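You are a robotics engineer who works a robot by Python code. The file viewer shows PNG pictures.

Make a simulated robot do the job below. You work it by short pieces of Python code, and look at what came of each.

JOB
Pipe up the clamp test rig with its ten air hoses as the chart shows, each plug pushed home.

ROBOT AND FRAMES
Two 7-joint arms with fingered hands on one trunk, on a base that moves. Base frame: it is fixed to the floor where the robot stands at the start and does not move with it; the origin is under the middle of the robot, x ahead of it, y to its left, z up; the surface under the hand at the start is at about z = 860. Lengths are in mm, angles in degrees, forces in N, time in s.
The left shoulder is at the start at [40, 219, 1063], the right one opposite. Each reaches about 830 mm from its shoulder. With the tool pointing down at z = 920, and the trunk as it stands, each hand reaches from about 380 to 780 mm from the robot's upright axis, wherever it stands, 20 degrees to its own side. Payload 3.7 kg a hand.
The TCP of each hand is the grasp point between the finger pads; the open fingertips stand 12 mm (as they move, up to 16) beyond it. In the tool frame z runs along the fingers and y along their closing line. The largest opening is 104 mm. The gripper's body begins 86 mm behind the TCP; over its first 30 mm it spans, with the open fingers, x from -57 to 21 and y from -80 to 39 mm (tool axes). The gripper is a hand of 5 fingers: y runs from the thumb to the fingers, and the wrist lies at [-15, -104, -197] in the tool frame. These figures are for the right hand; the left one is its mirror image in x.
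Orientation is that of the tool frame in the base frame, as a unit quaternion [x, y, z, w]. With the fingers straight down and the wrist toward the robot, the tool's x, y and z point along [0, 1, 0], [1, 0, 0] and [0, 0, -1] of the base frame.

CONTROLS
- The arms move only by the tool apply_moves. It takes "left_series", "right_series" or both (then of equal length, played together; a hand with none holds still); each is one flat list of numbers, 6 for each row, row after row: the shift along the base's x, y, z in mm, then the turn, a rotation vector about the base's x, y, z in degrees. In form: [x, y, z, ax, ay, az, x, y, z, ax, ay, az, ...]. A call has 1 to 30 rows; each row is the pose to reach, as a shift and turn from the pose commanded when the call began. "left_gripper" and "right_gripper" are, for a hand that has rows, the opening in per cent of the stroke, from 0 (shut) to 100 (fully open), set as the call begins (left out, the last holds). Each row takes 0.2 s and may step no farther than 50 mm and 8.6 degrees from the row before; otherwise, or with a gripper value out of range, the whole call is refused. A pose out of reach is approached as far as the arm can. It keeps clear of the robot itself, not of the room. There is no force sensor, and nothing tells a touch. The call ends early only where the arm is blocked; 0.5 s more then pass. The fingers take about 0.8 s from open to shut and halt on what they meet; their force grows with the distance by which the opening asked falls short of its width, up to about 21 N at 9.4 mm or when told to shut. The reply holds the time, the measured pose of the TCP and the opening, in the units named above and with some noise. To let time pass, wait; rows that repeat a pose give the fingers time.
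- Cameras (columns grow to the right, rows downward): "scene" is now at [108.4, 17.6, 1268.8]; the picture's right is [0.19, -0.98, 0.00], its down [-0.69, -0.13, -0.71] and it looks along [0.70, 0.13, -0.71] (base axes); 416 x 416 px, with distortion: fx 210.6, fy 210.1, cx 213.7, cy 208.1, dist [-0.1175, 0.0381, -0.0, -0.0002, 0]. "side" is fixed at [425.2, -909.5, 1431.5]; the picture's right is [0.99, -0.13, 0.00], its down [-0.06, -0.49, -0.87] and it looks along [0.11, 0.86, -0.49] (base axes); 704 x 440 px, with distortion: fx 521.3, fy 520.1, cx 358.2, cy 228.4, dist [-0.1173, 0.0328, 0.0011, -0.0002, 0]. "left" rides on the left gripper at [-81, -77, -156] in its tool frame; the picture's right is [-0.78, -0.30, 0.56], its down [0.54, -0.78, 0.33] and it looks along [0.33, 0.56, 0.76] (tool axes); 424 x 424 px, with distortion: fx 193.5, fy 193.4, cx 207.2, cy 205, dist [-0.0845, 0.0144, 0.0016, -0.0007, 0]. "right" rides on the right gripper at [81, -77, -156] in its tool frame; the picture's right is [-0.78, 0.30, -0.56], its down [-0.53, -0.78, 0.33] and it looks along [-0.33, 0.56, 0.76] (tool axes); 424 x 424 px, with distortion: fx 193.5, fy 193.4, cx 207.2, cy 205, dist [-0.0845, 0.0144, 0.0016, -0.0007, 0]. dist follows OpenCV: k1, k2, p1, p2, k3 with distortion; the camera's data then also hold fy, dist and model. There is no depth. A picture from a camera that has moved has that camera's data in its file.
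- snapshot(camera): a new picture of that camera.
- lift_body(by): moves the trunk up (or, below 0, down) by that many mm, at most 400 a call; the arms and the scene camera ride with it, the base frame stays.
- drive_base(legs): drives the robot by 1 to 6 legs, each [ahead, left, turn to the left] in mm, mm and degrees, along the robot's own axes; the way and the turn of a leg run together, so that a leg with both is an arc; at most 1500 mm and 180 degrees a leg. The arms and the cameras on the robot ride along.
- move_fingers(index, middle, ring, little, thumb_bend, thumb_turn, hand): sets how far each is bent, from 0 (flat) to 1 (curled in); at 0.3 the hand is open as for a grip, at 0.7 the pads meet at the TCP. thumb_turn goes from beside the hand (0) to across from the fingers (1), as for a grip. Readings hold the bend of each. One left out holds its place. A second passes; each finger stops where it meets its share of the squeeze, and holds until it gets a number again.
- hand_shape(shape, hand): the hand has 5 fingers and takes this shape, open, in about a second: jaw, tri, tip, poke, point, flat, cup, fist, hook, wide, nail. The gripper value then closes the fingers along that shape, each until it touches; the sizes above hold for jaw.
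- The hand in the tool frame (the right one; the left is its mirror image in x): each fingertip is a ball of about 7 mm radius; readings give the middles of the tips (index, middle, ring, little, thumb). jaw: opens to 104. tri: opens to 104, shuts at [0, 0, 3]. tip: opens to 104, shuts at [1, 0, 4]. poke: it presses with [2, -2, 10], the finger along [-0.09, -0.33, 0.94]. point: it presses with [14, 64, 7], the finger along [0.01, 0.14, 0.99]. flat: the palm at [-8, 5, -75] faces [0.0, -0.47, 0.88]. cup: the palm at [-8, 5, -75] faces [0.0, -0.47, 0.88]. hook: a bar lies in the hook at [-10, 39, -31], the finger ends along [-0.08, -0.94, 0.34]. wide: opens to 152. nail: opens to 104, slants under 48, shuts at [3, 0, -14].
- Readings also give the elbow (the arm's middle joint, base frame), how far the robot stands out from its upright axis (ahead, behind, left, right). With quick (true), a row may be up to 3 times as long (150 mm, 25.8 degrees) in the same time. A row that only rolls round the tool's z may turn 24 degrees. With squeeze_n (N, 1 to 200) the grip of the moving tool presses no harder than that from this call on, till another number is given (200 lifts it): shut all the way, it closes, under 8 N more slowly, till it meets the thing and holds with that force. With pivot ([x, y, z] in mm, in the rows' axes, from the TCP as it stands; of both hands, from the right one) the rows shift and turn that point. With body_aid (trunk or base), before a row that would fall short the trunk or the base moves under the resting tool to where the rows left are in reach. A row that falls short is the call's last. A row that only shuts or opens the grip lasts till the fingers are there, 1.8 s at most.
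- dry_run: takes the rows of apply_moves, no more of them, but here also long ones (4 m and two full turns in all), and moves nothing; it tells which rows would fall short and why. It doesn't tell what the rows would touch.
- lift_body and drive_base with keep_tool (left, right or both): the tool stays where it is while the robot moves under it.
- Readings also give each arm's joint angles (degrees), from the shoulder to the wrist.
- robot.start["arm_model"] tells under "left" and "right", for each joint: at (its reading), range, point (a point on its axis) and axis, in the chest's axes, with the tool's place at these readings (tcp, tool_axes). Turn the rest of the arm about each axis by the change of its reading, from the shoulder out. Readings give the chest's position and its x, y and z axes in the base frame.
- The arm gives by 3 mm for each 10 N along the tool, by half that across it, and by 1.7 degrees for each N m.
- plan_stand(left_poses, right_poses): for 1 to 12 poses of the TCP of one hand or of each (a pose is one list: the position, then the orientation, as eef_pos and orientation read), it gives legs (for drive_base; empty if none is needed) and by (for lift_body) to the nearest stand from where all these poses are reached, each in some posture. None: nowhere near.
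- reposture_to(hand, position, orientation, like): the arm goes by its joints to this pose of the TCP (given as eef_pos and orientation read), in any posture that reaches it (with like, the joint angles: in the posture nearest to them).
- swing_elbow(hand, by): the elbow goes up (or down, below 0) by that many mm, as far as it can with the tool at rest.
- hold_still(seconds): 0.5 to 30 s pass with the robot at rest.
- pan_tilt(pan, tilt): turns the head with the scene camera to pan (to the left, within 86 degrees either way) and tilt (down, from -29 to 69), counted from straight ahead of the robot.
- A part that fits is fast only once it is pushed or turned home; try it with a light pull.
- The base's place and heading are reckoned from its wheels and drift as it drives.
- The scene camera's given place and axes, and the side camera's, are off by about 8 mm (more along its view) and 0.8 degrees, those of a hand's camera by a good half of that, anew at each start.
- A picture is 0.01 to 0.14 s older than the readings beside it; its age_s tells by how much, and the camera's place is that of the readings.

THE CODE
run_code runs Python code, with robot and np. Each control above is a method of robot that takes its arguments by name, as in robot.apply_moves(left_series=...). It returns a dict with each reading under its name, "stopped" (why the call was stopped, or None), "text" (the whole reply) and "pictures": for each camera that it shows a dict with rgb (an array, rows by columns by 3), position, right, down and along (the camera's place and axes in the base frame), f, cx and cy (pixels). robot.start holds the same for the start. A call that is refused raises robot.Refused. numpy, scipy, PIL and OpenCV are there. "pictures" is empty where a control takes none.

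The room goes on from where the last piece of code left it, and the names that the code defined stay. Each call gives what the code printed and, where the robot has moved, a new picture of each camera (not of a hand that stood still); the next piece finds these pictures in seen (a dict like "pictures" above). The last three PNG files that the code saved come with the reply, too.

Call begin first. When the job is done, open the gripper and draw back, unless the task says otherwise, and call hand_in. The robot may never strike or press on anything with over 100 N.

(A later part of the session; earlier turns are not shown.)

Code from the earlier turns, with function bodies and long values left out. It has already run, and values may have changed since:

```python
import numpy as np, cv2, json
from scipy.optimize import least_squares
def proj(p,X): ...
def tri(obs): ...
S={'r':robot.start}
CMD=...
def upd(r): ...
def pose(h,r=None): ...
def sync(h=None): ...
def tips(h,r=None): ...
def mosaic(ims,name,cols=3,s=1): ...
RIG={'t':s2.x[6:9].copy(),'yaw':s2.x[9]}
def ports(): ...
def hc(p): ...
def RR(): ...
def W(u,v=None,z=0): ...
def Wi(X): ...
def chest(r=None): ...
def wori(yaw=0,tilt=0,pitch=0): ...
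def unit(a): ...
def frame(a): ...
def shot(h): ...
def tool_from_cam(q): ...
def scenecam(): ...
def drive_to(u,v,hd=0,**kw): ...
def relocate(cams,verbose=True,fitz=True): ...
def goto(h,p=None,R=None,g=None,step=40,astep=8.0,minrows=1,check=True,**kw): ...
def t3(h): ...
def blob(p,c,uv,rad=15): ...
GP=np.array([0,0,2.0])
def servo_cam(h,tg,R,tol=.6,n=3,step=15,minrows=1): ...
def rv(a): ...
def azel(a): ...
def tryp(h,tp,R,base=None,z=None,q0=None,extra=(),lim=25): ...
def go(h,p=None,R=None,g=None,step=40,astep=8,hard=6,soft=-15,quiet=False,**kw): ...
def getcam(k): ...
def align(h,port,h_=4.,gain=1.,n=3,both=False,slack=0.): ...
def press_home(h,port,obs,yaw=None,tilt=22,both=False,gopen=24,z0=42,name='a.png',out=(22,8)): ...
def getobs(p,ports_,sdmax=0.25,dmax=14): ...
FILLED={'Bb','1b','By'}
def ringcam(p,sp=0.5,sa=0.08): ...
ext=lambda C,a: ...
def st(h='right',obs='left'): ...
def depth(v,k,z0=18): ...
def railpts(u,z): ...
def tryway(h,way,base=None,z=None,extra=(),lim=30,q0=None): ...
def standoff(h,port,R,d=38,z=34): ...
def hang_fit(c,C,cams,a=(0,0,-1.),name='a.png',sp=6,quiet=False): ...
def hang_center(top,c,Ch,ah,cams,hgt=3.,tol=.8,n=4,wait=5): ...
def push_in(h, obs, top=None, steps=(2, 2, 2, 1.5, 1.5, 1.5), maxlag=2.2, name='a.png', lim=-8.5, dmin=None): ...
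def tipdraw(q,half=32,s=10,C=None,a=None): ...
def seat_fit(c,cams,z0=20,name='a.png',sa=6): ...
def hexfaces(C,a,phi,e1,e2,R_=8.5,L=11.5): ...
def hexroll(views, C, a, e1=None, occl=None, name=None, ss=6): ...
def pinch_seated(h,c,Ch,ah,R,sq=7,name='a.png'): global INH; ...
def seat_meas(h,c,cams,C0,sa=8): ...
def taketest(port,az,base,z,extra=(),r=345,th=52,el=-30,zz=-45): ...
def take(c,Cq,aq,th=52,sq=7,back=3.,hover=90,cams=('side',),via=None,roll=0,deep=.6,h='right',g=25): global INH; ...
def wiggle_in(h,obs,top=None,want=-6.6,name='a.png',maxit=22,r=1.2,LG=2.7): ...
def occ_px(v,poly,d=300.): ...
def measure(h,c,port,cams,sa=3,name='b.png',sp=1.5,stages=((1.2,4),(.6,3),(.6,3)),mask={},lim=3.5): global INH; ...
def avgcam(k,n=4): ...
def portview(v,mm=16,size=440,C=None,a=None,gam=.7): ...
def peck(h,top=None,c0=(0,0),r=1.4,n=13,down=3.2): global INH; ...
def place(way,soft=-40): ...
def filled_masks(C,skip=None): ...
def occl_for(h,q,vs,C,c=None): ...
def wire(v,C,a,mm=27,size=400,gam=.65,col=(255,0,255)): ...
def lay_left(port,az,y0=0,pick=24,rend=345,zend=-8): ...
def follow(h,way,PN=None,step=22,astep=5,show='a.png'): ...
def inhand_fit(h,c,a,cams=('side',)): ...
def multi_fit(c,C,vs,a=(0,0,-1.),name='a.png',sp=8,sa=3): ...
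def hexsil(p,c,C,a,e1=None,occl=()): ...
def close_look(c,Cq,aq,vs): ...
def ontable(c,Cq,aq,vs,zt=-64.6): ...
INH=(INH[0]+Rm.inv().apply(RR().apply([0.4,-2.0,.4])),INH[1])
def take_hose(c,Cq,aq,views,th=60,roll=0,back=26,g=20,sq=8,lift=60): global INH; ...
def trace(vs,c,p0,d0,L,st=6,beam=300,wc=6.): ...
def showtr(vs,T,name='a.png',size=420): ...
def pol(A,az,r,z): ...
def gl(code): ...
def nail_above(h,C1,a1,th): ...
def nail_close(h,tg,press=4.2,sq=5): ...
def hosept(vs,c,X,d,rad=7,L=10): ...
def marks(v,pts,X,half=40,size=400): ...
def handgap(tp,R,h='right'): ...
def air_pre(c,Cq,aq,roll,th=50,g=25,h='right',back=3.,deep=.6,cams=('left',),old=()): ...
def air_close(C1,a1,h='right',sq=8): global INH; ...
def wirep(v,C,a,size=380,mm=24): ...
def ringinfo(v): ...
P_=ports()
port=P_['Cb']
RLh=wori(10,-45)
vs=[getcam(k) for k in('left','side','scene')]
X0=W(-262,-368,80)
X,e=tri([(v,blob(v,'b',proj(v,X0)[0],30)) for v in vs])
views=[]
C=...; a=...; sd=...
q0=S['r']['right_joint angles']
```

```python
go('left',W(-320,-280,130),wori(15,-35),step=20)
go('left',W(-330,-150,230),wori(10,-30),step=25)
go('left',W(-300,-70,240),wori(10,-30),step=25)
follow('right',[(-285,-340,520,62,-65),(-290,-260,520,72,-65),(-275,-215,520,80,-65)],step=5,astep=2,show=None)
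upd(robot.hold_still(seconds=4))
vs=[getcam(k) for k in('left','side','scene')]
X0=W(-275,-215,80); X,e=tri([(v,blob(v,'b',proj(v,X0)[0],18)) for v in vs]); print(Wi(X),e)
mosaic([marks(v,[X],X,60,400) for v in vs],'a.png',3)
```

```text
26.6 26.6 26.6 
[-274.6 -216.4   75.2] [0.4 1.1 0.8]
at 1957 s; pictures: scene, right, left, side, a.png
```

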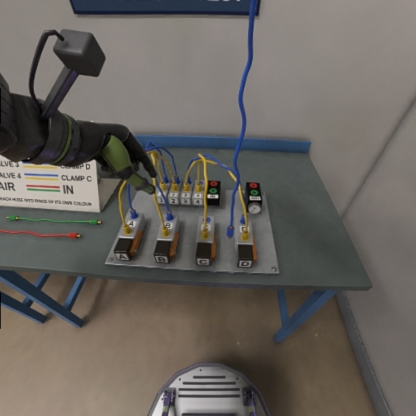

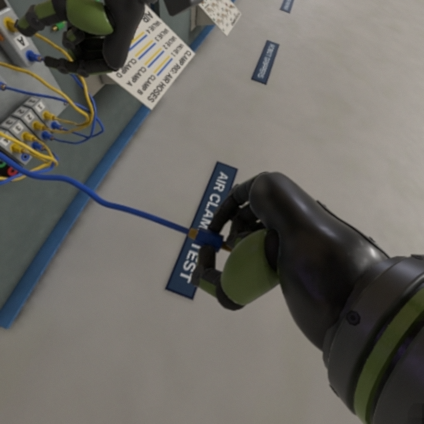

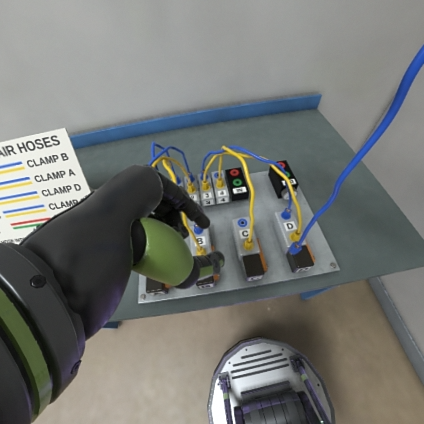

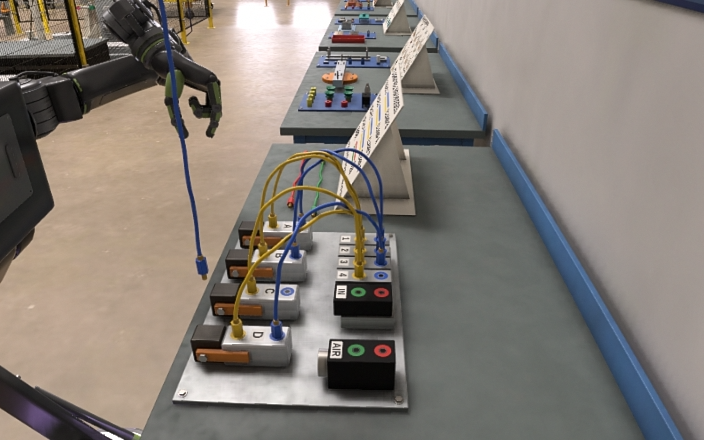

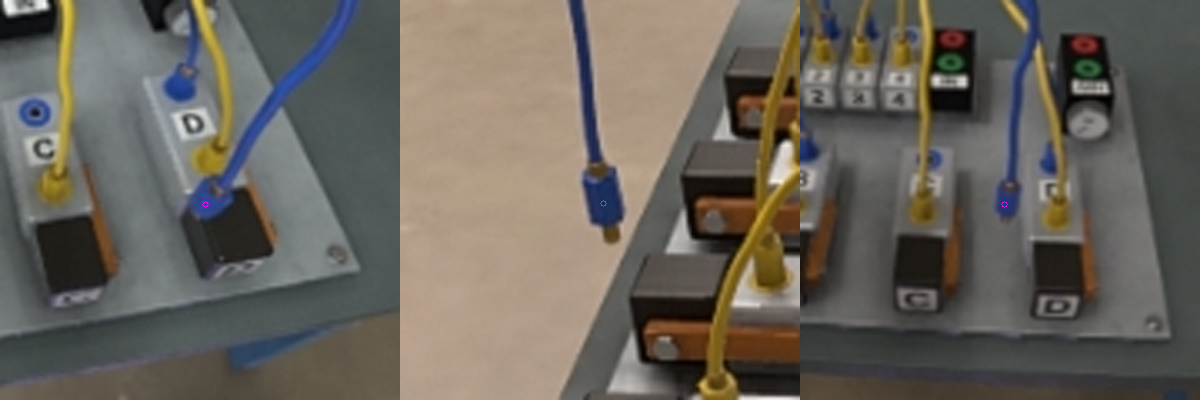

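```python
follow('right',[(-220,-200,505,80,-65),(-168,-182,488,80,-65),(-160,-160,476,80,-65)],step=5,astep=2,show=None)
RL=wori(9,-25)
for dz in(150,100,60,35): print(dz,tryp('left',port+[0,0,45]-RL.apply([0,0,dz]),RL,q0=S['r']['left_joint angles'],lim=30))
for dz in(150,100,60,35): print(dz,tryp('left',W(-165,-122,33+dz),RL,q0=S['r']['left_joint angles'],lim=30))
upd(robot.hold_still(seconds=4))
vs=[getcam(k) for k in('left','side','scene')]
X0=W(-160,-163,35); X,e=tri([(v,blob(v,'b',proj(v,X0)[0],8)) for v in vs]); print(Wi(X),e)
mosaic([marks(v,[X],X,50,400) for v in vs],'a.png',3)
```

```text
26.6 26.6 26.6 
150 By1y:knuck6 Bb1b:knuck20 j4=109
100 Bb1b:knuck-7 By1y:palmB-6 j4=109
60 Bb1b:palmB-3 By1y:palmB2 Cy4y:thumb20 j4=109
35 Bb1b:palmB4 By1y:palmB10 Cy4y:thumb15 j4=108
150 clear j4=106
100 Bb1b:knuck4 By1y:palmB6 j4=109
60 Bb1b:palmB-9 By1y:palmB-4 Cy4y:thumb28 j4=110
35 Bb1b:palmB-14 By1y:palmB-8 j4=110
[-160.  -160.9   33. ] [2.5 0.6 2.5]
at 1968 s; pictures: scene, right, side, a.png
```

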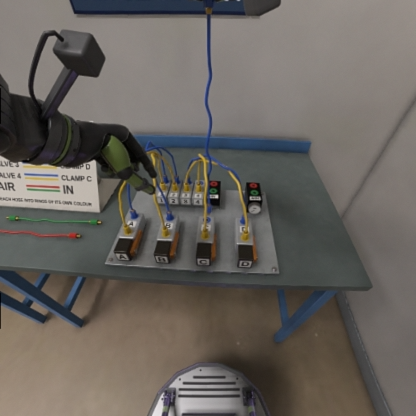

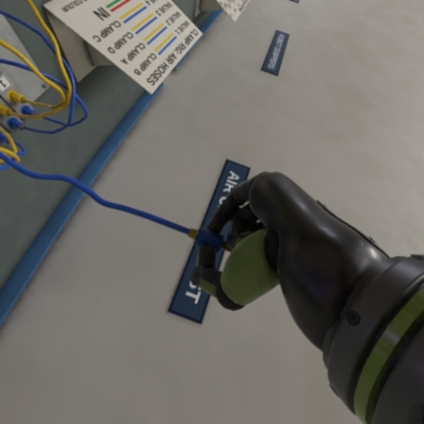

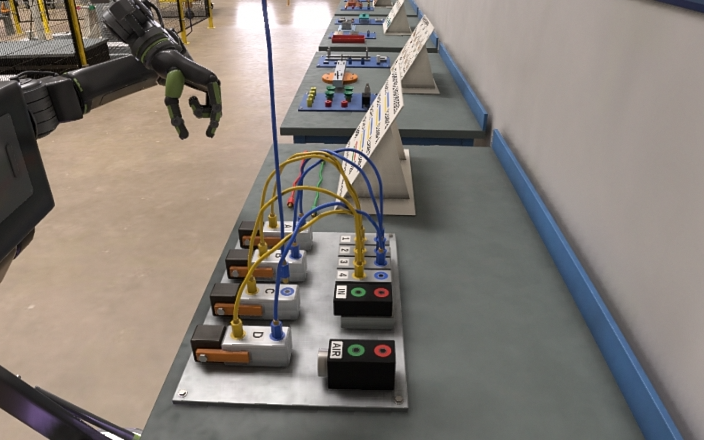

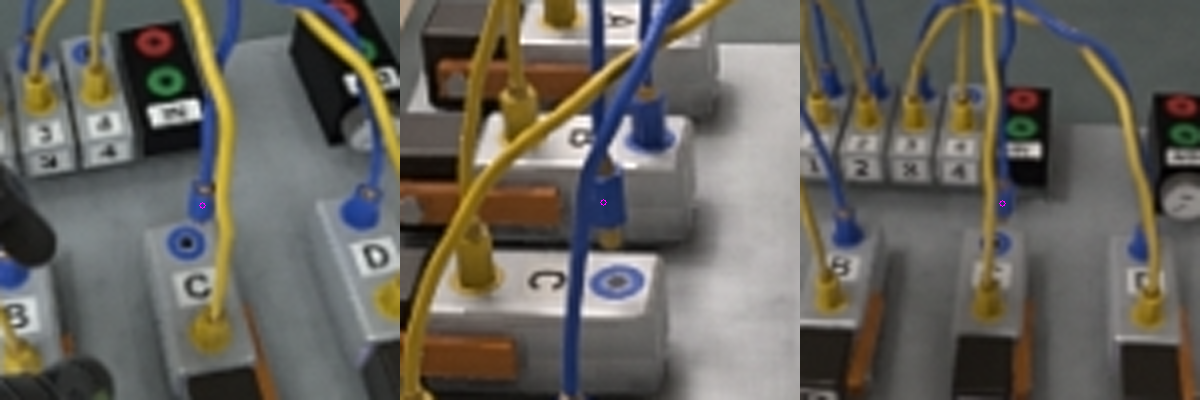

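```python
pathL=[(-185,-112,250,-20),(-168,-124,180,-19),(-166,-130,130,-19),(-163,-136,90,-21),(-161,-143,66,-23)]
for u,v,z,t_ in pathL: print(tryp('left',W(u,v,z),wori(9,t_),q0=S['r']['left_joint angles'],lim=20))
for u,v,z,t_ in pathL: go('left',W(u,v,z),wori(9,t_),step=15,g=25)
upd(robot.hold_still(seconds=4))
vs=[getcam(k) for k in('left','side','scene')]
print(ringinfo(hc(shot('left'))))
C,a=multi_fit('b',X,vs,sp=4); print(Wi(C)); hexsil(vs[0],'b',C,a); hexroll([vs[0]],C,a,name='b.png')
```

```text
clear j4=103
clear j4=105
Bb1b:knuck15 j4=107
Bb1b:palmB7 Cy4y:thumb11 By1y:palmB15 j4=107
Bb1b:palmB9 Cy4y:thumb11 By1y:palmB15 j4=107
  near left Cy4y:thumb8 Bb1b:palmB11
  near left Cy4y:thumb7 Bb1b:palmB13
[('4b', (3.19, [0.17808452967443641, -4.683942390096808], 9.0)), ('INr', (0.35, [-1.4753639116715473, 0.33436898704835477], 12.5)), ('INg', (0.13, [-1.401487724703609, 0.5331245812816567], 12.5)), ('AIRr', (6.73, [-6.686715745169914, 18.30069678364774], 17.0)), ('AIRg', None), ('Cb', (4.52, [4.1997389794206965, -4.411566211862288], 12.7))]
tip-port [-1.9 -6.2 22.3] lean [2.2 3.6] 0.33 [1, 5, 0]
[-160.8 -163.    34.2]
outline: flat at 10.0 ratio 1.11 [1.1, 1.1, 1.1, 1.1, 1.1, 1.1, 1.1, 1.0, 1.0, 1.0, 1.0, 1.0]
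flat at 12.0 [(12.0, 3.6)]
at 1979 s; pictures: scene, left, side, a.png, b.png
```

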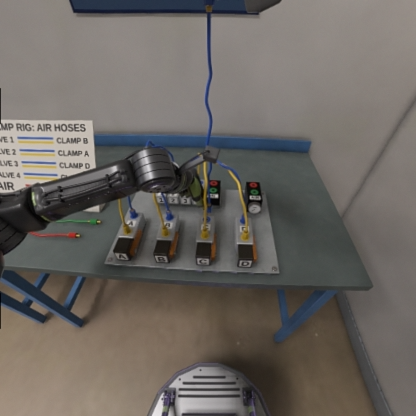

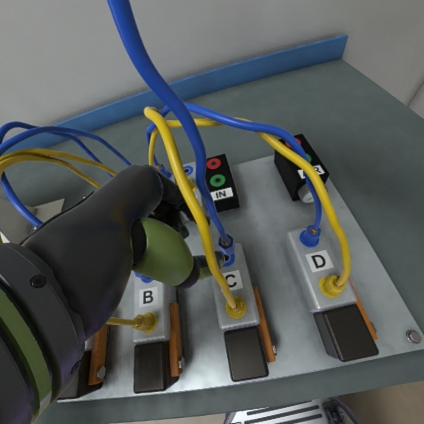

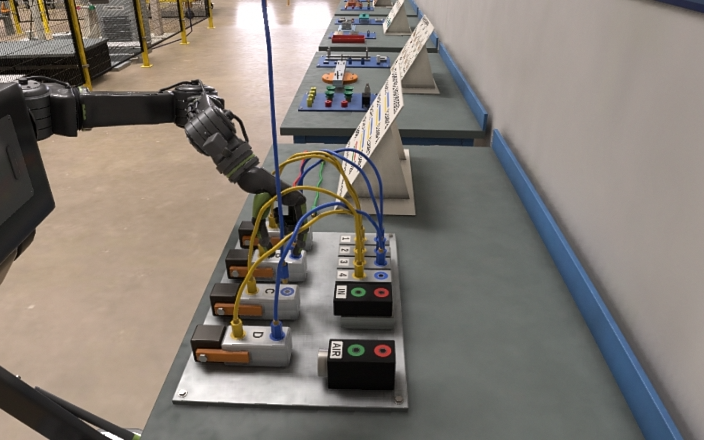

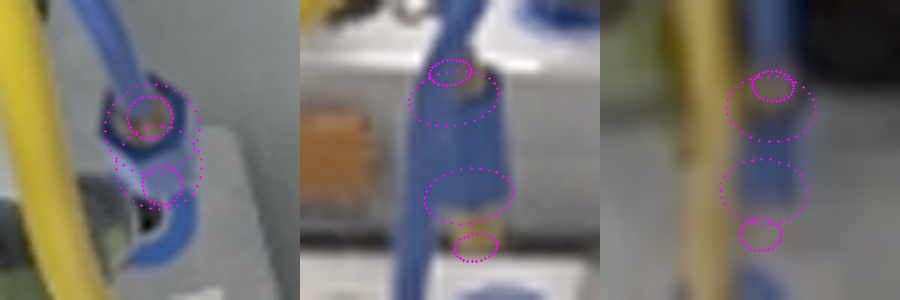

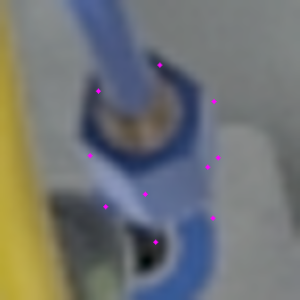

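```python
def grid(v,X,hp=20,size=560,gam=.7):
    u=proj(v,X)[0].astype(int); b=u-hp; s=size/(2*hp); P=np.pad(v['rgb'],((60,60),(60,60),(0,0)))
    g=np.clip((P[b[1]+60:b[1]+60+2*hp,b[0]+60:b[0]+60+2*hp]/255.)**gam*255,0,255).astype(np.uint8); im=cv2.resize(g,(size,size),interpolation=cv2.INTER_CUBIC).copy()
    return im,(lambda x,y:np.array([x,y])/s-.5+b)
vs=[avgcam(k) for k in('left','side','scene')]
GR=[grid(v,C,hp) for v,hp in zip(vs,(24,24,14))]; mosaic([g[0] for g in GR],'a.png',3)
```

```text
at 1979 s; pictures: a.png
```

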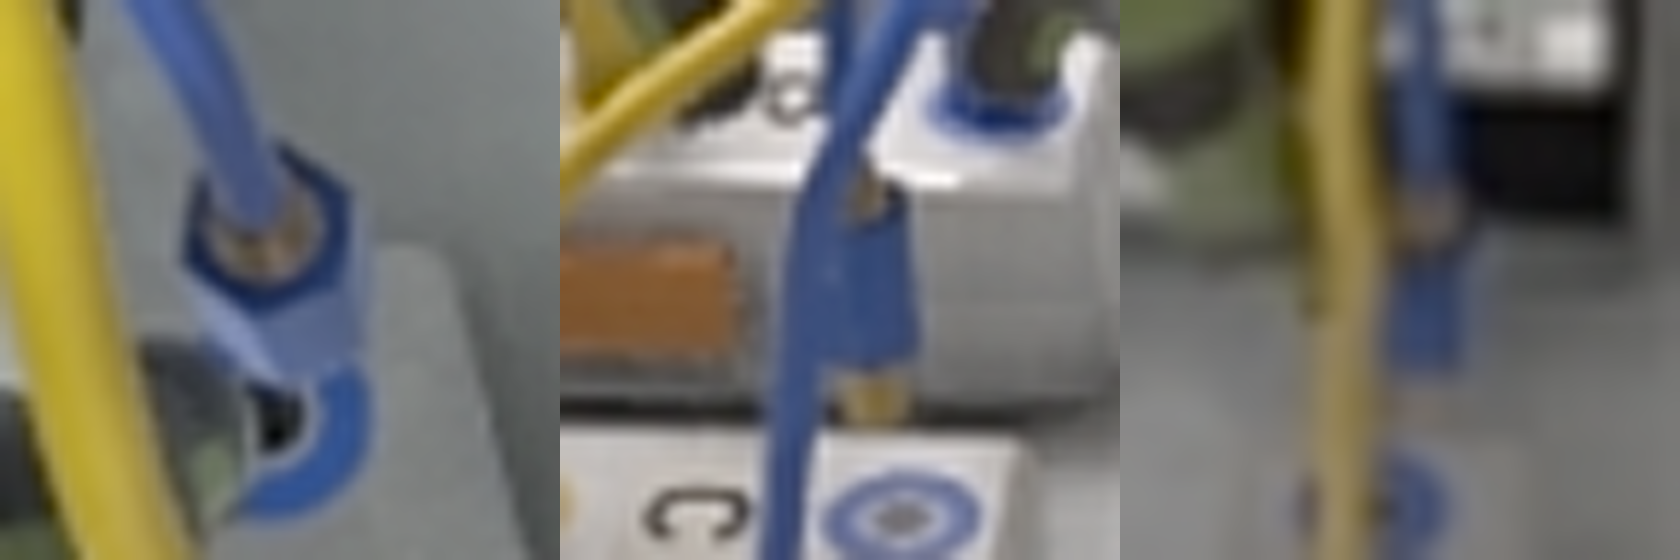

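```python
def manfit(vs,GR,obs,C,a,portpx=None,sa=3):
    # obs: (view, s along the plug, x, y, weight); portpx: view -> pixel of the port centre
    sh={i:GR[i][1](*xy)-proj(vs[i],port)[0] for i,xy in (portpx or {}).items()}; e1,e2=frame(a)
    def f(x):
        a_=unit(a+x[3]*e1+x[4]*e2); return np.r_[np.concatenate([(proj(vs[i],x[:3]+s*a_)[0]+sh.get(i,0)-GR[i][1](px,py))*w/.4 for i,s,px,py,w in obs]),x[3:]*57.3/sa]
    r=least_squares(f,np.r_[C,0,0]); a_=unit(a+r.x[3]*e1+r.x[4]*e2); print('shifts',{k:v.round(1) for k,v in sh.items()},'C-port',rv(r.x[:3]-port),'tip',rv(r.x[:3]+24*a_-port),'lean',rv(a_)[:2]*57.3,'res',r.fun.round(1)); return r.x[:3],a_
a0=RR().apply(unit(np.array([.047,.017,-1])))
C,a=manfit(vs,GR,[(0,-11.5,267,228,1),(0,11.5,297,304,.6),(1,-11.5,300,208,.7),(1,24,313,412,1),(2,-11.5,308,228,1),(2,24,302,415,.7)],C,a0,{0:(272,420),1:(342,517),2:(252,502)})
X6=[GR[0][1](*p) for p in((280,140),(350,193),(338,277),(255,315),(181,262),(197,178))]
def backp(v,uv,z):
    r=least_squares(lambda x:proj(v,np.r_[x,z])[0]-uv,C[:2]); return np.r_[r.x,z]
Q=np.array([backp(vs[0],p,C[2]+11.5) for p in X6]); d=np.array([rv(x-Q.mean(0)) for x in Q]); print('radii',np.linalg.norm(d,axis=1),'flats at',(np.degrees(np.arctan2(d[:,1],d[:,0]))+30)%60)
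```

```text
shifts {0: array([0.2, 0.4]), 1: array([-0.1, -0.3]), 2: array([-0.1, -0.1])} C-port [-1.2 -7.5 47.8] tip [-1.3 -7.2 23.8] lean [-0.2  0.6] res [ 0.4  0.   0.2  1.  -0.1 -0.1  0.5  0.3 -0.8 -0.6 -0.2 -1.3 -1.   0. ]
radii [8.4 8.1 8.  8.2 8.3 8.1] flats at [ 9.9  9.5 10.6 11.3 10.  10.8]
at 1979 s; pictures: none, as the robot has not moved
```

```python
RL=wori(10,-26); G_=np.array([-1.1,0,3.8])
q=getcam('left'); S['off']['left']=np.clip(CMD['left'][0]-tool_from_cam(q)[0],-4,4)
tg=C-a*2.5-RL.apply(G_); q,e=servo_cam('left',tg,RL,tol=.6,step=7,n=4); print(rv(e),q.get('fit'))
upd(robot.hold_still(seconds=1))
vs=[getcam(k) for k in('left','side','scene')]
mosaic([tipdraw(vs[0],30,7,C,a)]+[wirep(v,C,a,420,36) for v in vs[1:]],'a.png',3)
```

```text
[ 0.3  0.3 -0.1] (2, array([ 0.4, -0.8, -0.1,  0.1,  0.1,  0. ]), np.float64(0.02946129269904374))
at 1982 s; pictures: scene, left, side, a.png
```

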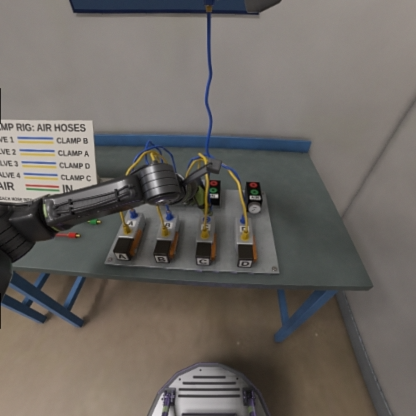

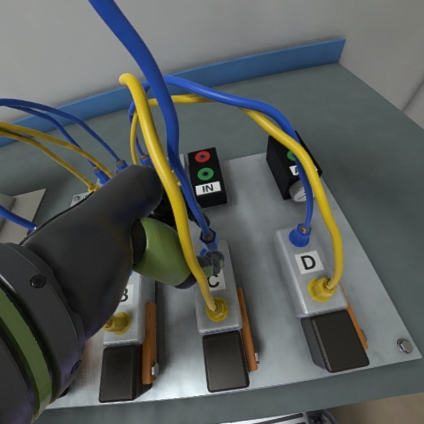

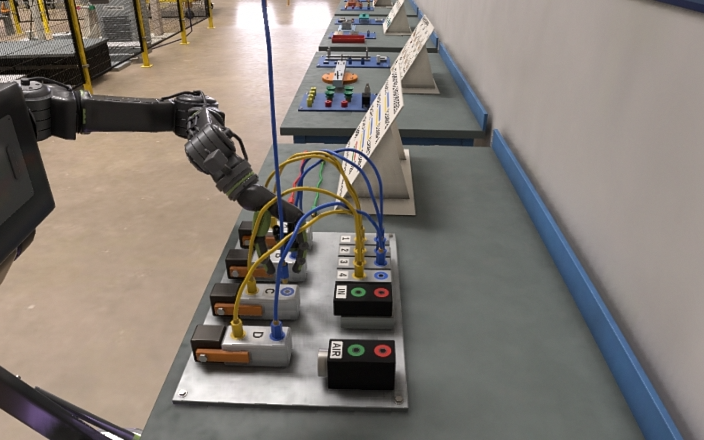

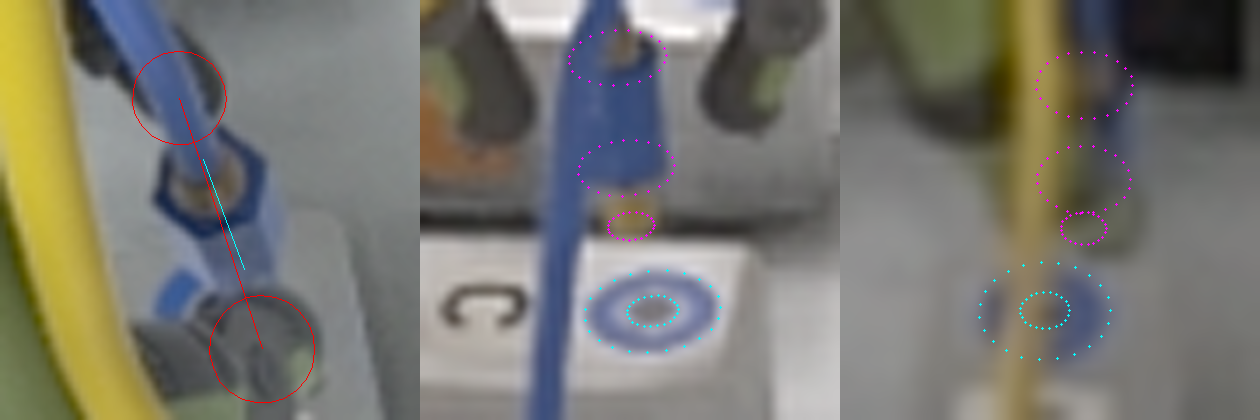

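```python
goto('left',CMD['left'][0]+RR().apply([.1,-.8,0]),minrows=2)
im=air_close(C,a,'left'); T=tips('left'); print('d',np.linalg.norm(T[0]-T[4]))
align('left',port,10,0,both=True)
vs=[getcam(k) for k in('left','side','scene')]; t,R=tool_from_cam(vs[0]); C=t+R.apply(INH[0]); a=R.apply(INH[1]); print(rv(C+24*a-port),rv(a)*57.3)
mosaic([im,tipdraw(vs[0],30,7,C,a)]+[wirep(v,C,a,420,30) for v in vs[1:]],'a.png',4)
```

```text
op 2.5 i [-0.8 10.4  5.4] m [  8.   -3.3 -55.9] t [  1.1 -15.    3.4]
(array([ 0.3, -2.3,  6.2]), array([ 0.4, -0. ,  0.9]))
d 25.549363984256047
[-0.6  0.3 10.2] [ -0.2   0.6 -57.3]
at 1987 s; pictures: scene, right, left, side, a.png
```

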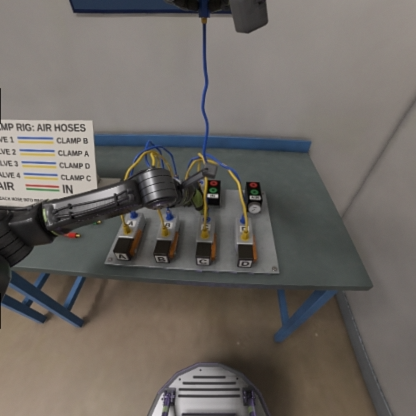

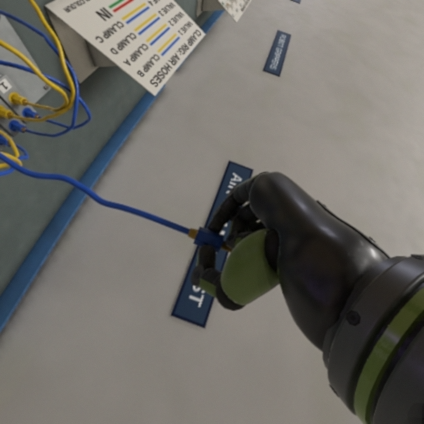

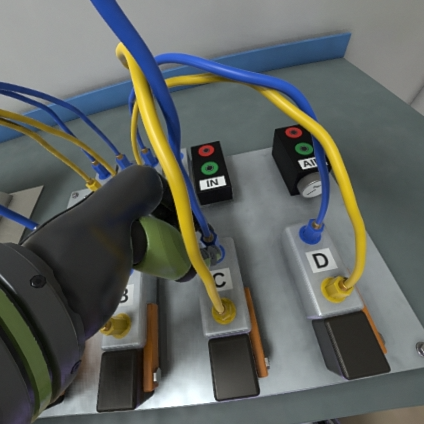

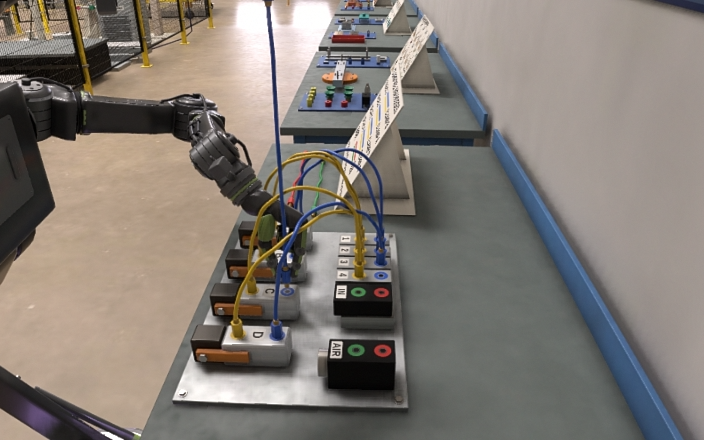

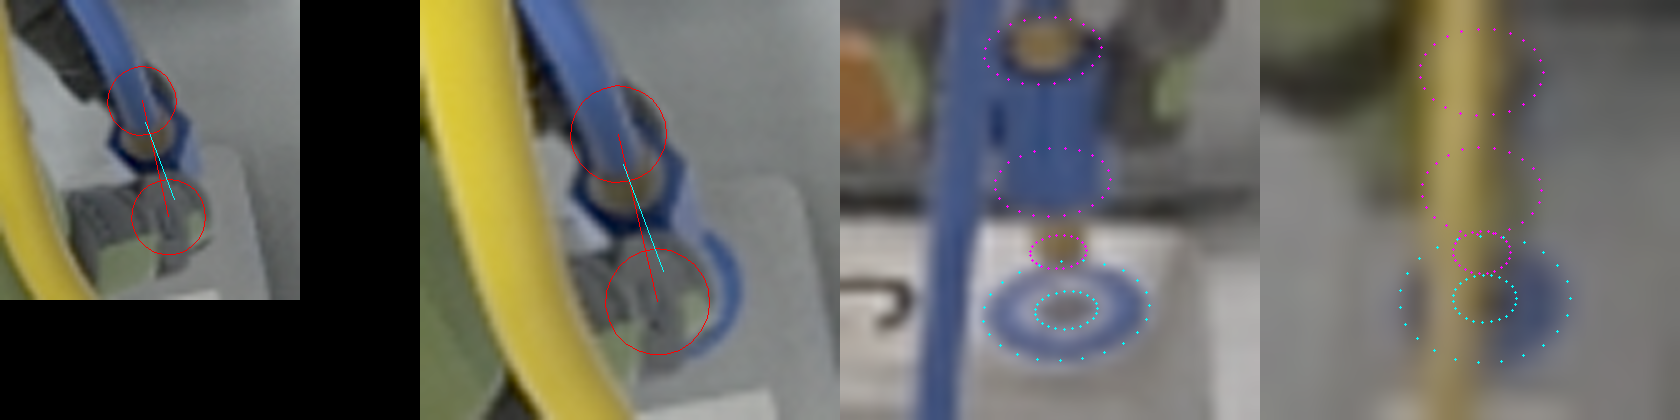

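```python
align('left',port,3,0,both=True,slack=.5)
ok=peck('left','right')
if ok: print(wiggle_in('left',('side',),top='right'))
```

```text
peck IN [0.1 0.4]->[ 0.   0.7 -2.4] d26
in: [ 0.1 -0.1 -3. ] l1.3 d25.7 | [ 0.5  0.1 -3.8] l2.0 d24.1 | [ 0.2  0.3 -4. ] l2.5 d24.1 | [-0.3  0.7 -5.6] l1.2 d25.7 | [-0.4  0.9 -6.4] l1.8 d23.5 | [ 0.3  0.  -7.4] l1.8 d23.9 | [-0.   0.7 -7.6] l2.5 d23.9
(-7.6, 2.5, 23.9)
at 1994 s; pictures: scene, right, left, side, a.png
```

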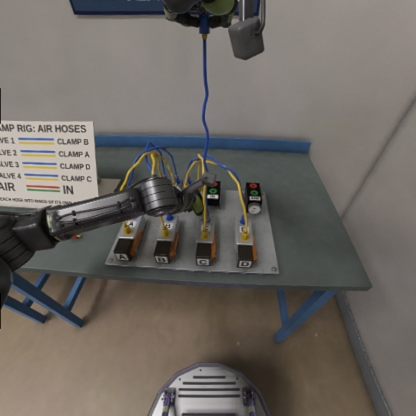

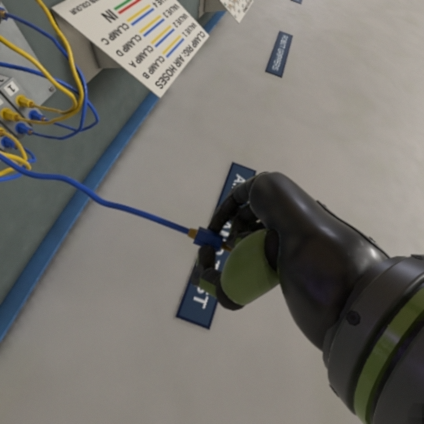

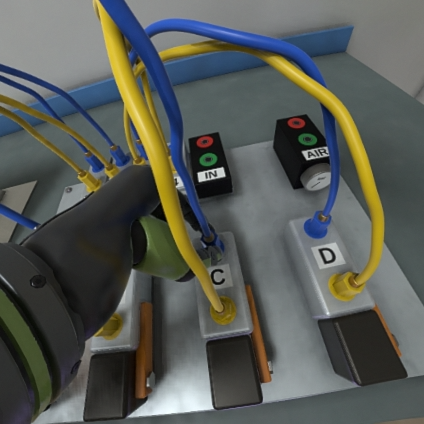

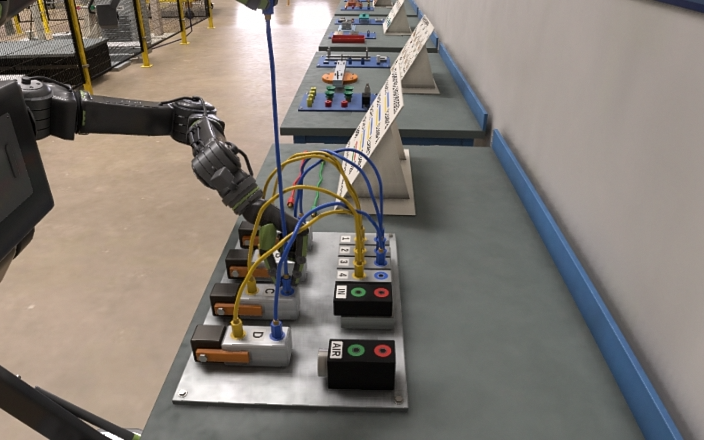

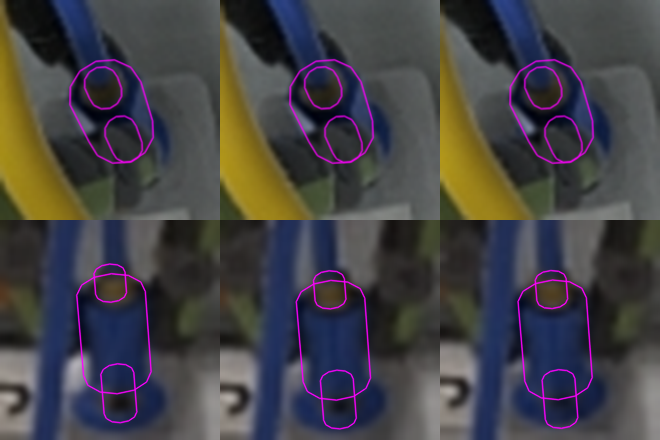

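```python
press_home('left',port,'side',yaw=9,tilt=24,both=True,gopen=23,out=(6,30))
```

```text
press [(42.3, 3.0), (41.6, 5.4), (40.7, 7.4), (39.8, 8.6), (36.8, 7.5), (36.4, 9.2), (36.2, 11.0)] op 0.1 i [-1.9  3.9  4.4] m [  8.   -3.1 -54.4] t [  1.6 -10.3   4.6]
at 2010 s; pictures: scene, right, left, side, a.png
```

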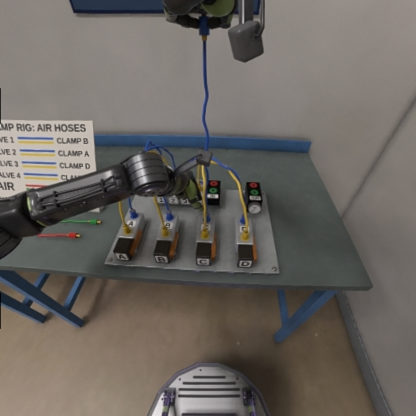

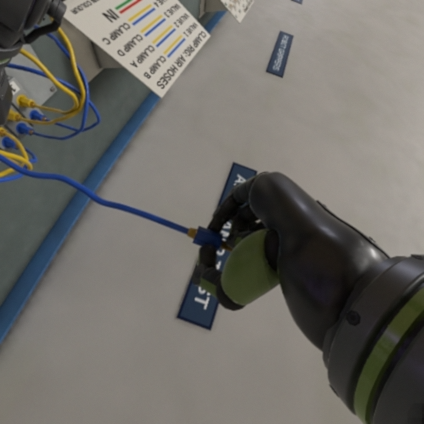

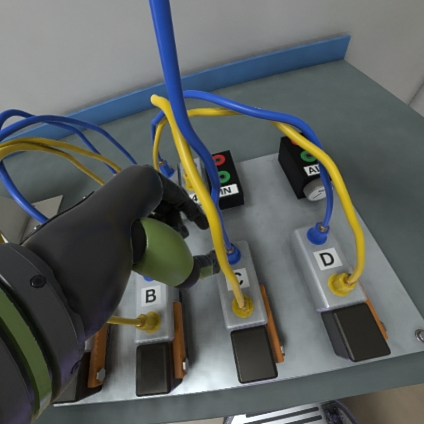

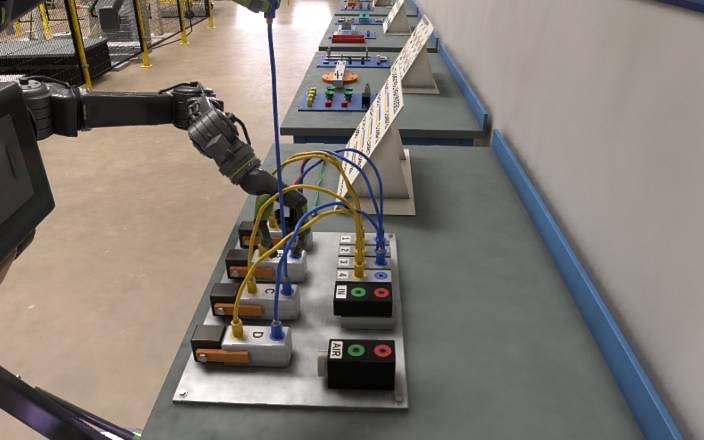

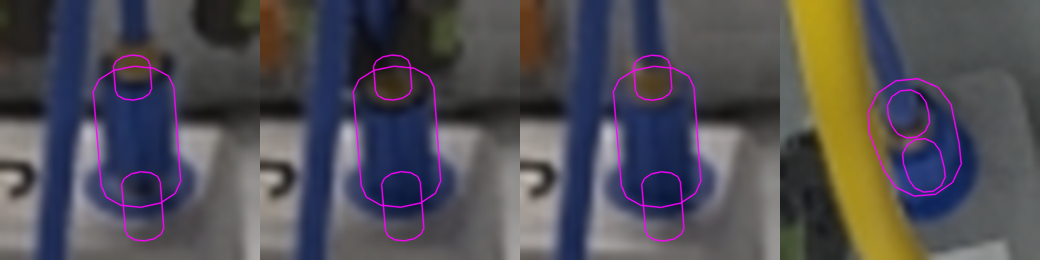

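```python
FILLED.add('Cb')
for u,v,z,t_ in pathL[-2::-1]: go('left',W(u,v,z),wori(9,t_),step=15)
go('left',W(-250,-40,290),wori(9,-28))
A=Wi(P_['Cb']); AZ=-43
wayR=[(*pol(A,AZ,60,415),72,-58),(*pol(A,AZ,130,375),62,-44),(*pol(A,AZ,195,310),54,-24),(*pol(A,AZ,240,245),49,-6),(*pol(A,AZ,265,200),47,10)]
tryway('right',wayR,q0=S['r']['right_joint angles'])
B2=(-569,-198,9.6)
print('from the nearer stand'); tryway('right',wayR[1:]+[(*pol(A,AZ,190,98),47,55)],base=B2,z=1190,q0=S['r']['right_joint angles'])
print(tryp('left',W(*pol(A,AZ,96,221)),wori(45,-35),base=B2,z=1190,q0=S['r']['left_joint angles']))
for yaw in (40,50,60): R=wori(yaw,39); print(yaw,tryp('right',P_['4b']+[0,0,18]-R.apply(GP),R,base=B2,z=1190,lim=30))
```

```text
near left Cy4y:thumb9 Bb1b:palmB10
(-114, -196, 415, 72, -58) clear [129, 23, -92, 85, 77, -60, -17]
(-63, -244, 375, 62, -44) clear [124, 22, -93, 72, 85, -64, -19]
(-15, -288, 310, 54, -24) clear [115, 20, -92, 50, 97, -68, -26]
(18, -319, 245, 49, -6) clear [107, 5, -87, 8, 109, -76, -45]
(36, -336, 200, 47, 10) short31 clear [101, 19, -88, 26, 119, -72, -34]
from the nearer stand
(-63, -244, 375, 62, -44) clear [133, 39, -94, 108, 81, -74, 5]
(-15, -288, 310, 54, -24) clear [123, 45, -96, 98, 89, -70, 4]
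(18, -319, 245, 49, -6) clear [113, 49, -96, 88, 100, -66, -1]
(36, -336, 200, 47, 10) clear [104, 50, -93, 76, 113, -65, -10]
(-19, -285, 98, 47, 55) clear [78, 48, -86, 67, 148, -65, -18]
clear j4=105
40 clear j4=69
50 clear j4=57
60 clear j4=41
at 2016 s; pictures: scene, left, side
```

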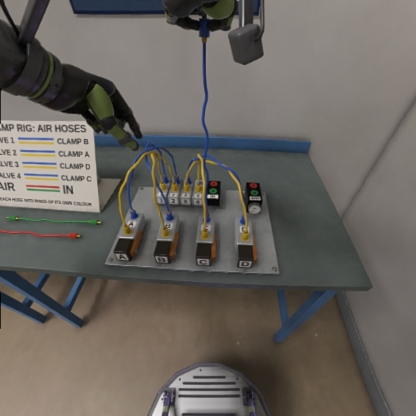

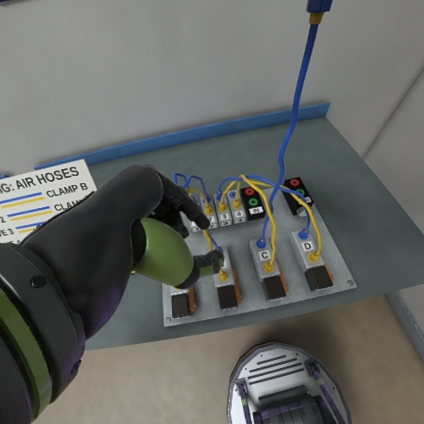

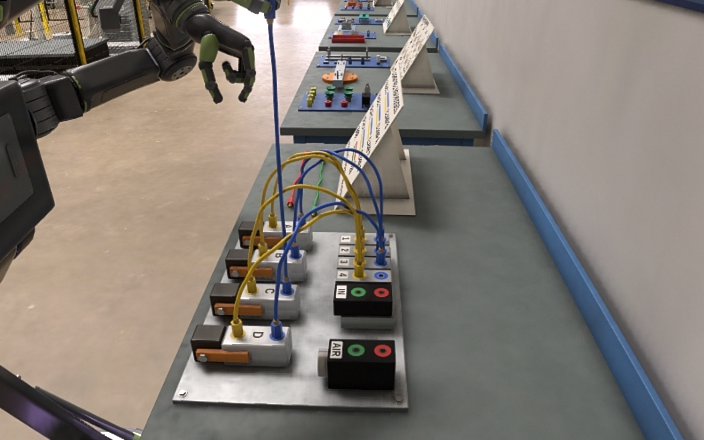

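```python
go('left',W(-340,70,290),wori(0,-28))
follow('right',wayR[:2],step=12,astep=3,show=None)
drive_to(-550,-198,10,keep_tool='right')
upd(robot.lift_body(by=float(1190-chest()[0][2]),keep_tool='right')); sync()
print(Wi(pose('right')[0]),Wi(pose('left')[0]),t3('right'))
follow('right',wayR[2:],step=12,astep=3,show='b.png')
upd(robot.hold_still(seconds=3))
cams=[scenecam(),hc(shot('right')),hc(shot('left'))]
for v in cams: print(ringinfo(v))
relocate(cams); P_=ports()
```

```text
24.2 24.2 
base [-549.9 -199.4    9.7]
[ -53.7 -252.4  366.3] [-228.7   99.8  313.3] op 9.9 i [  2.7  10.7 -12.7] m [ -7.7  -3.2 -53.4] t [  2.7 -14.  -14.7]
26.2 25.6 25.6 
[('4b', None), ('INr', (0.36, [-0.8539368750847299, 0.2840180663321955], 14.3)), ('INg', (0.35, [-0.7038925241733806, 0.12018592526696033], 14.1)), ('AIRr', (0.35, [-0.7551501731579728, 0.2818423644671074], 14.3)), ('AIRg', (0.38, [-0.2858543725419746, 0.04865929787822045], 13.9))]
[('4b', (0.15, [0.08538719347747899, 0.9454406029281524], 12.2)), ('INr', None), ('INg', (0.23, [0.3238597199077114, 0.78902720849001], 12.8)), ('AIRr', (0.11, [0.5583371160545431, 0.9373049282981516], 12.7)), ('AIRg', (0.12, [0.708789959372803, 0.8028946915199406], 12.5))]
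[('4b', None), ('INr', None), ('INg', (0.3, [-0.3371190964213314, 0.47036760705310837], 13.8)), ('AIRr', None), ('AIRg', (0.46, [-1.75213078206737, 0.8507884851307507], 12.7))]
relocate [1, 4, 0] [-0.1  0.9 -0.   0.2] 0.6
relocate [1, 4, 0] [ 0. -0.  0. -0.] 0.7
at 2037 s; pictures: scene, right, left, side, b.png
```

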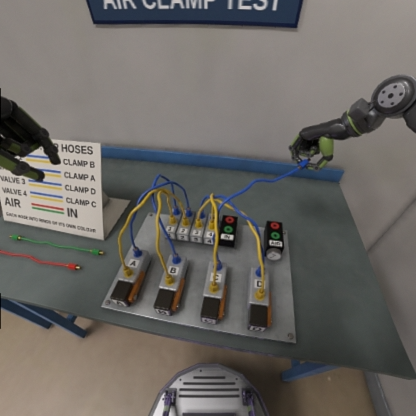

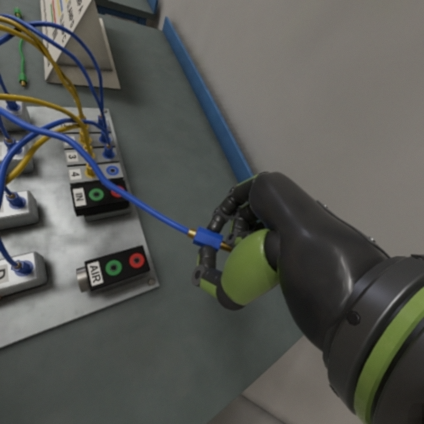

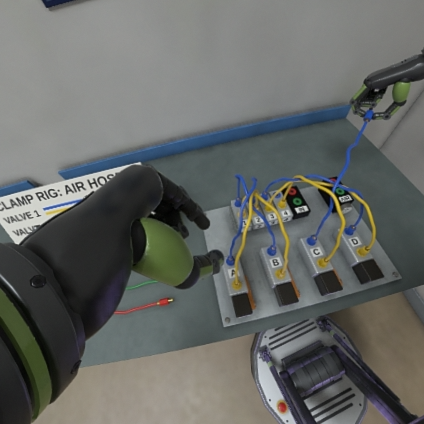

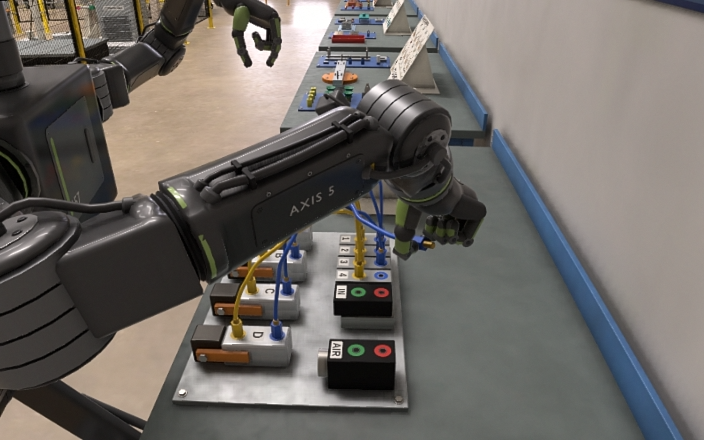

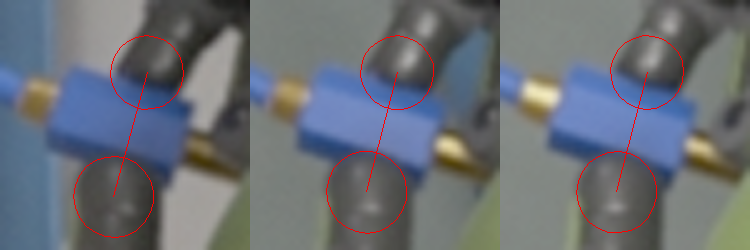

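```python
def trace_from_hand(h,c,cams,L=250):
    vs=[getcam(k) for k in cams]; t,R=tool_from_cam(vs[cams.index(h)]); s=1 if h=='right' else -1
    Cn=t+R.apply([2.2*s,0,-14.3]); a=R.apply([-s*np.cos(np.radians(14)),0,-np.sin(np.radians(14))]) 
    H=trace(vs,c,Cn-18*a,-a,L); return vs,H
vs,HC=trace_from_hand('right','b',('scene','left','right'))
print(np.array([Wi(x) for x in HC[::3]]).round().astype(int).tolist()); showtr(vs[:2],HC,size=560)
mosaic([marks(vs[2],HC[:30],HC[14],130,560)],'b.png',1)
```

```text
[[23, -323, 199], [10, -311, 195], [-1, -298, 191], [-12, -284, 188], [-24, -271, 187], [-35, -257, 189], [-44, -241, 193], [-52, -226, 197], [-65, -213, 200], [-80, -204, 199], [-94, -193, 197], [-105, -179, 193], [-112, -166, 184], [-110, -155, 170]]
at 2037 s; pictures: a.png, b.png
```

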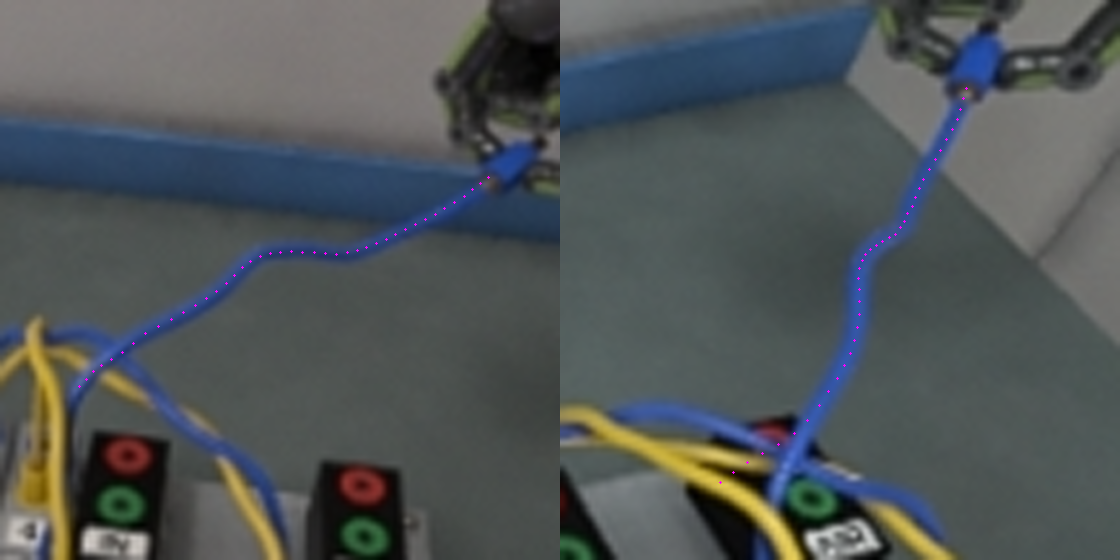

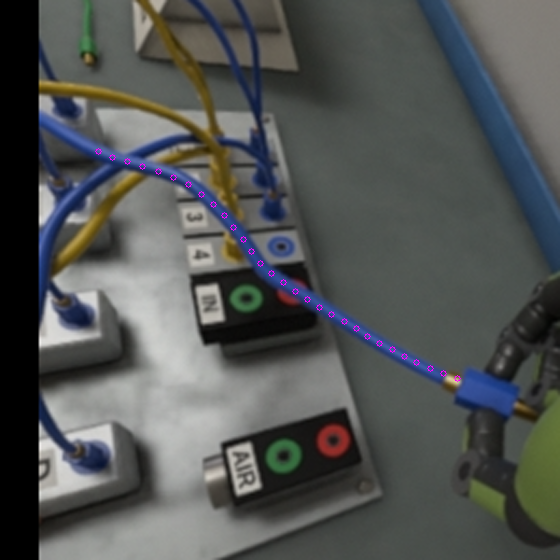

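```python
follow('right',[(*pol(A,AZ,245,228),47,22)],step=10,astep=3,show=None)
upd(robot.hold_still(seconds=2))
vs,HC=trace_from_hand('right','b',('scene','left','right'),L=200)
print(np.array([Wi(x) for x in HC[::3]]).round().astype(int).tolist()); showtr(vs[:2],HC,size=400)
Xh=HC[24:27].mean(0); dh=unit(HC[22]-HC[28]); print(Wi(Xh),azel(dh))
RL=wori(np.clip(azel(dh)[0]+90,35,52),-35); print(tryp('left',Xh-RL.apply([0,0,2.5]),RL,q0=S['r']['left_joint angles'],lim=40),handgap(Xh,RL,'left'))
```

```text
26.4 
[[9, -309, 230], [-4, -297, 229], [-15, -283, 226], [-27, -269, 225], [-39, -256, 226], [-52, -243, 226], [-62, -229, 229], [-71, -213, 230], [-84, -201, 229], [-99, -193, 224], [-113, -184, 217], [-125, -173, 209]]
[ -89.  -198.1  227.8] (np.float64(-31.7), np.float64(14.1))
clear j4=110 (116, 'cam', 'cam')
at 2041 s; pictures: scene, right, side, a.png
```

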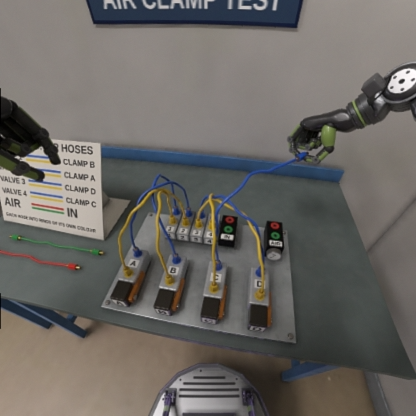

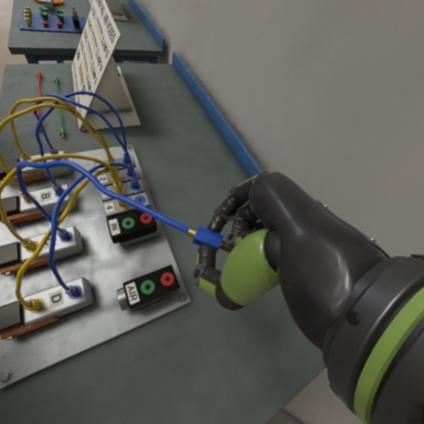

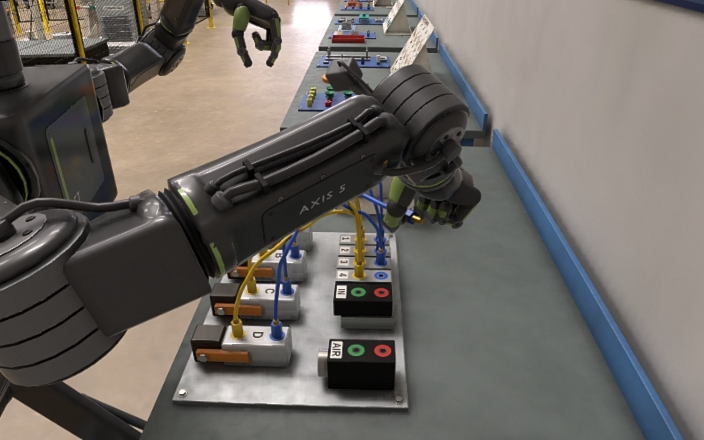

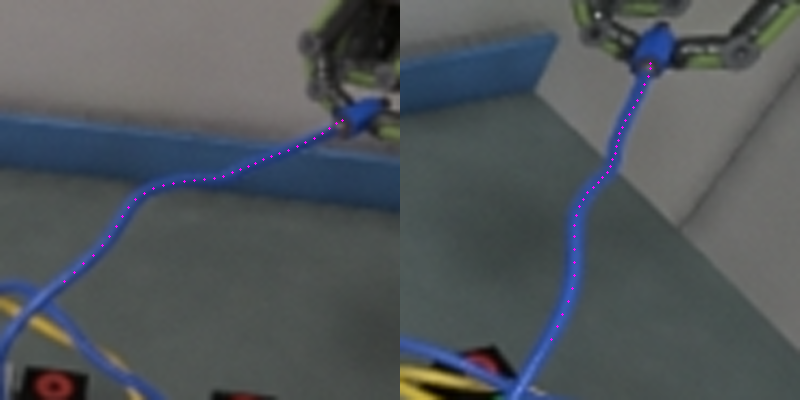

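```python
Xh=HC[23:26].mean(0); dh=unit(HC[21]-HC[27]); RL=wori(48,-35)
go('left',W(-170,-40,330),wori(25,-35),g=35)
go('left',Xh-RL.apply([0,0,4+35]),RL,step=25)
vs=[getcam(k) for k in('left','right')]
Xn=hosept(vs,'b',Xh,dh,rad=5); print(Wi(Xn),rv(Xn-Xh))
ims=[marks(v,[Xn+k*dh for k in(-10,0,10)],Xn,30,360) for v in vs]
assert np.linalg.norm(Xn-Xh)<4.5
S['off'].pop('left',None); q,e=servo_cam('left',Xn-RL.apply([-.5,-2,2.5]),RL,step=12); ims.append(tipdraw(q,30,6))
goto('left',g=0,minrows=5,squeeze_n=7); print(t3('left'))
ims+=[tipdraw(getcam('left'),30,6),marks(getcam('right'),[Xn],Xn,40,360)]; mosaic(ims,'a.png',5)
```

```text
[ -85.2 -203.3  227.6] [-1.2 -2.2 -1.5]
op 0.0 i [-4.5 -0.6  2.8] m [  9.3  -3.5 -58.2] t [  0.  -16.1   2. ]
at 2052 s; pictures: scene, left, side, a.png
```

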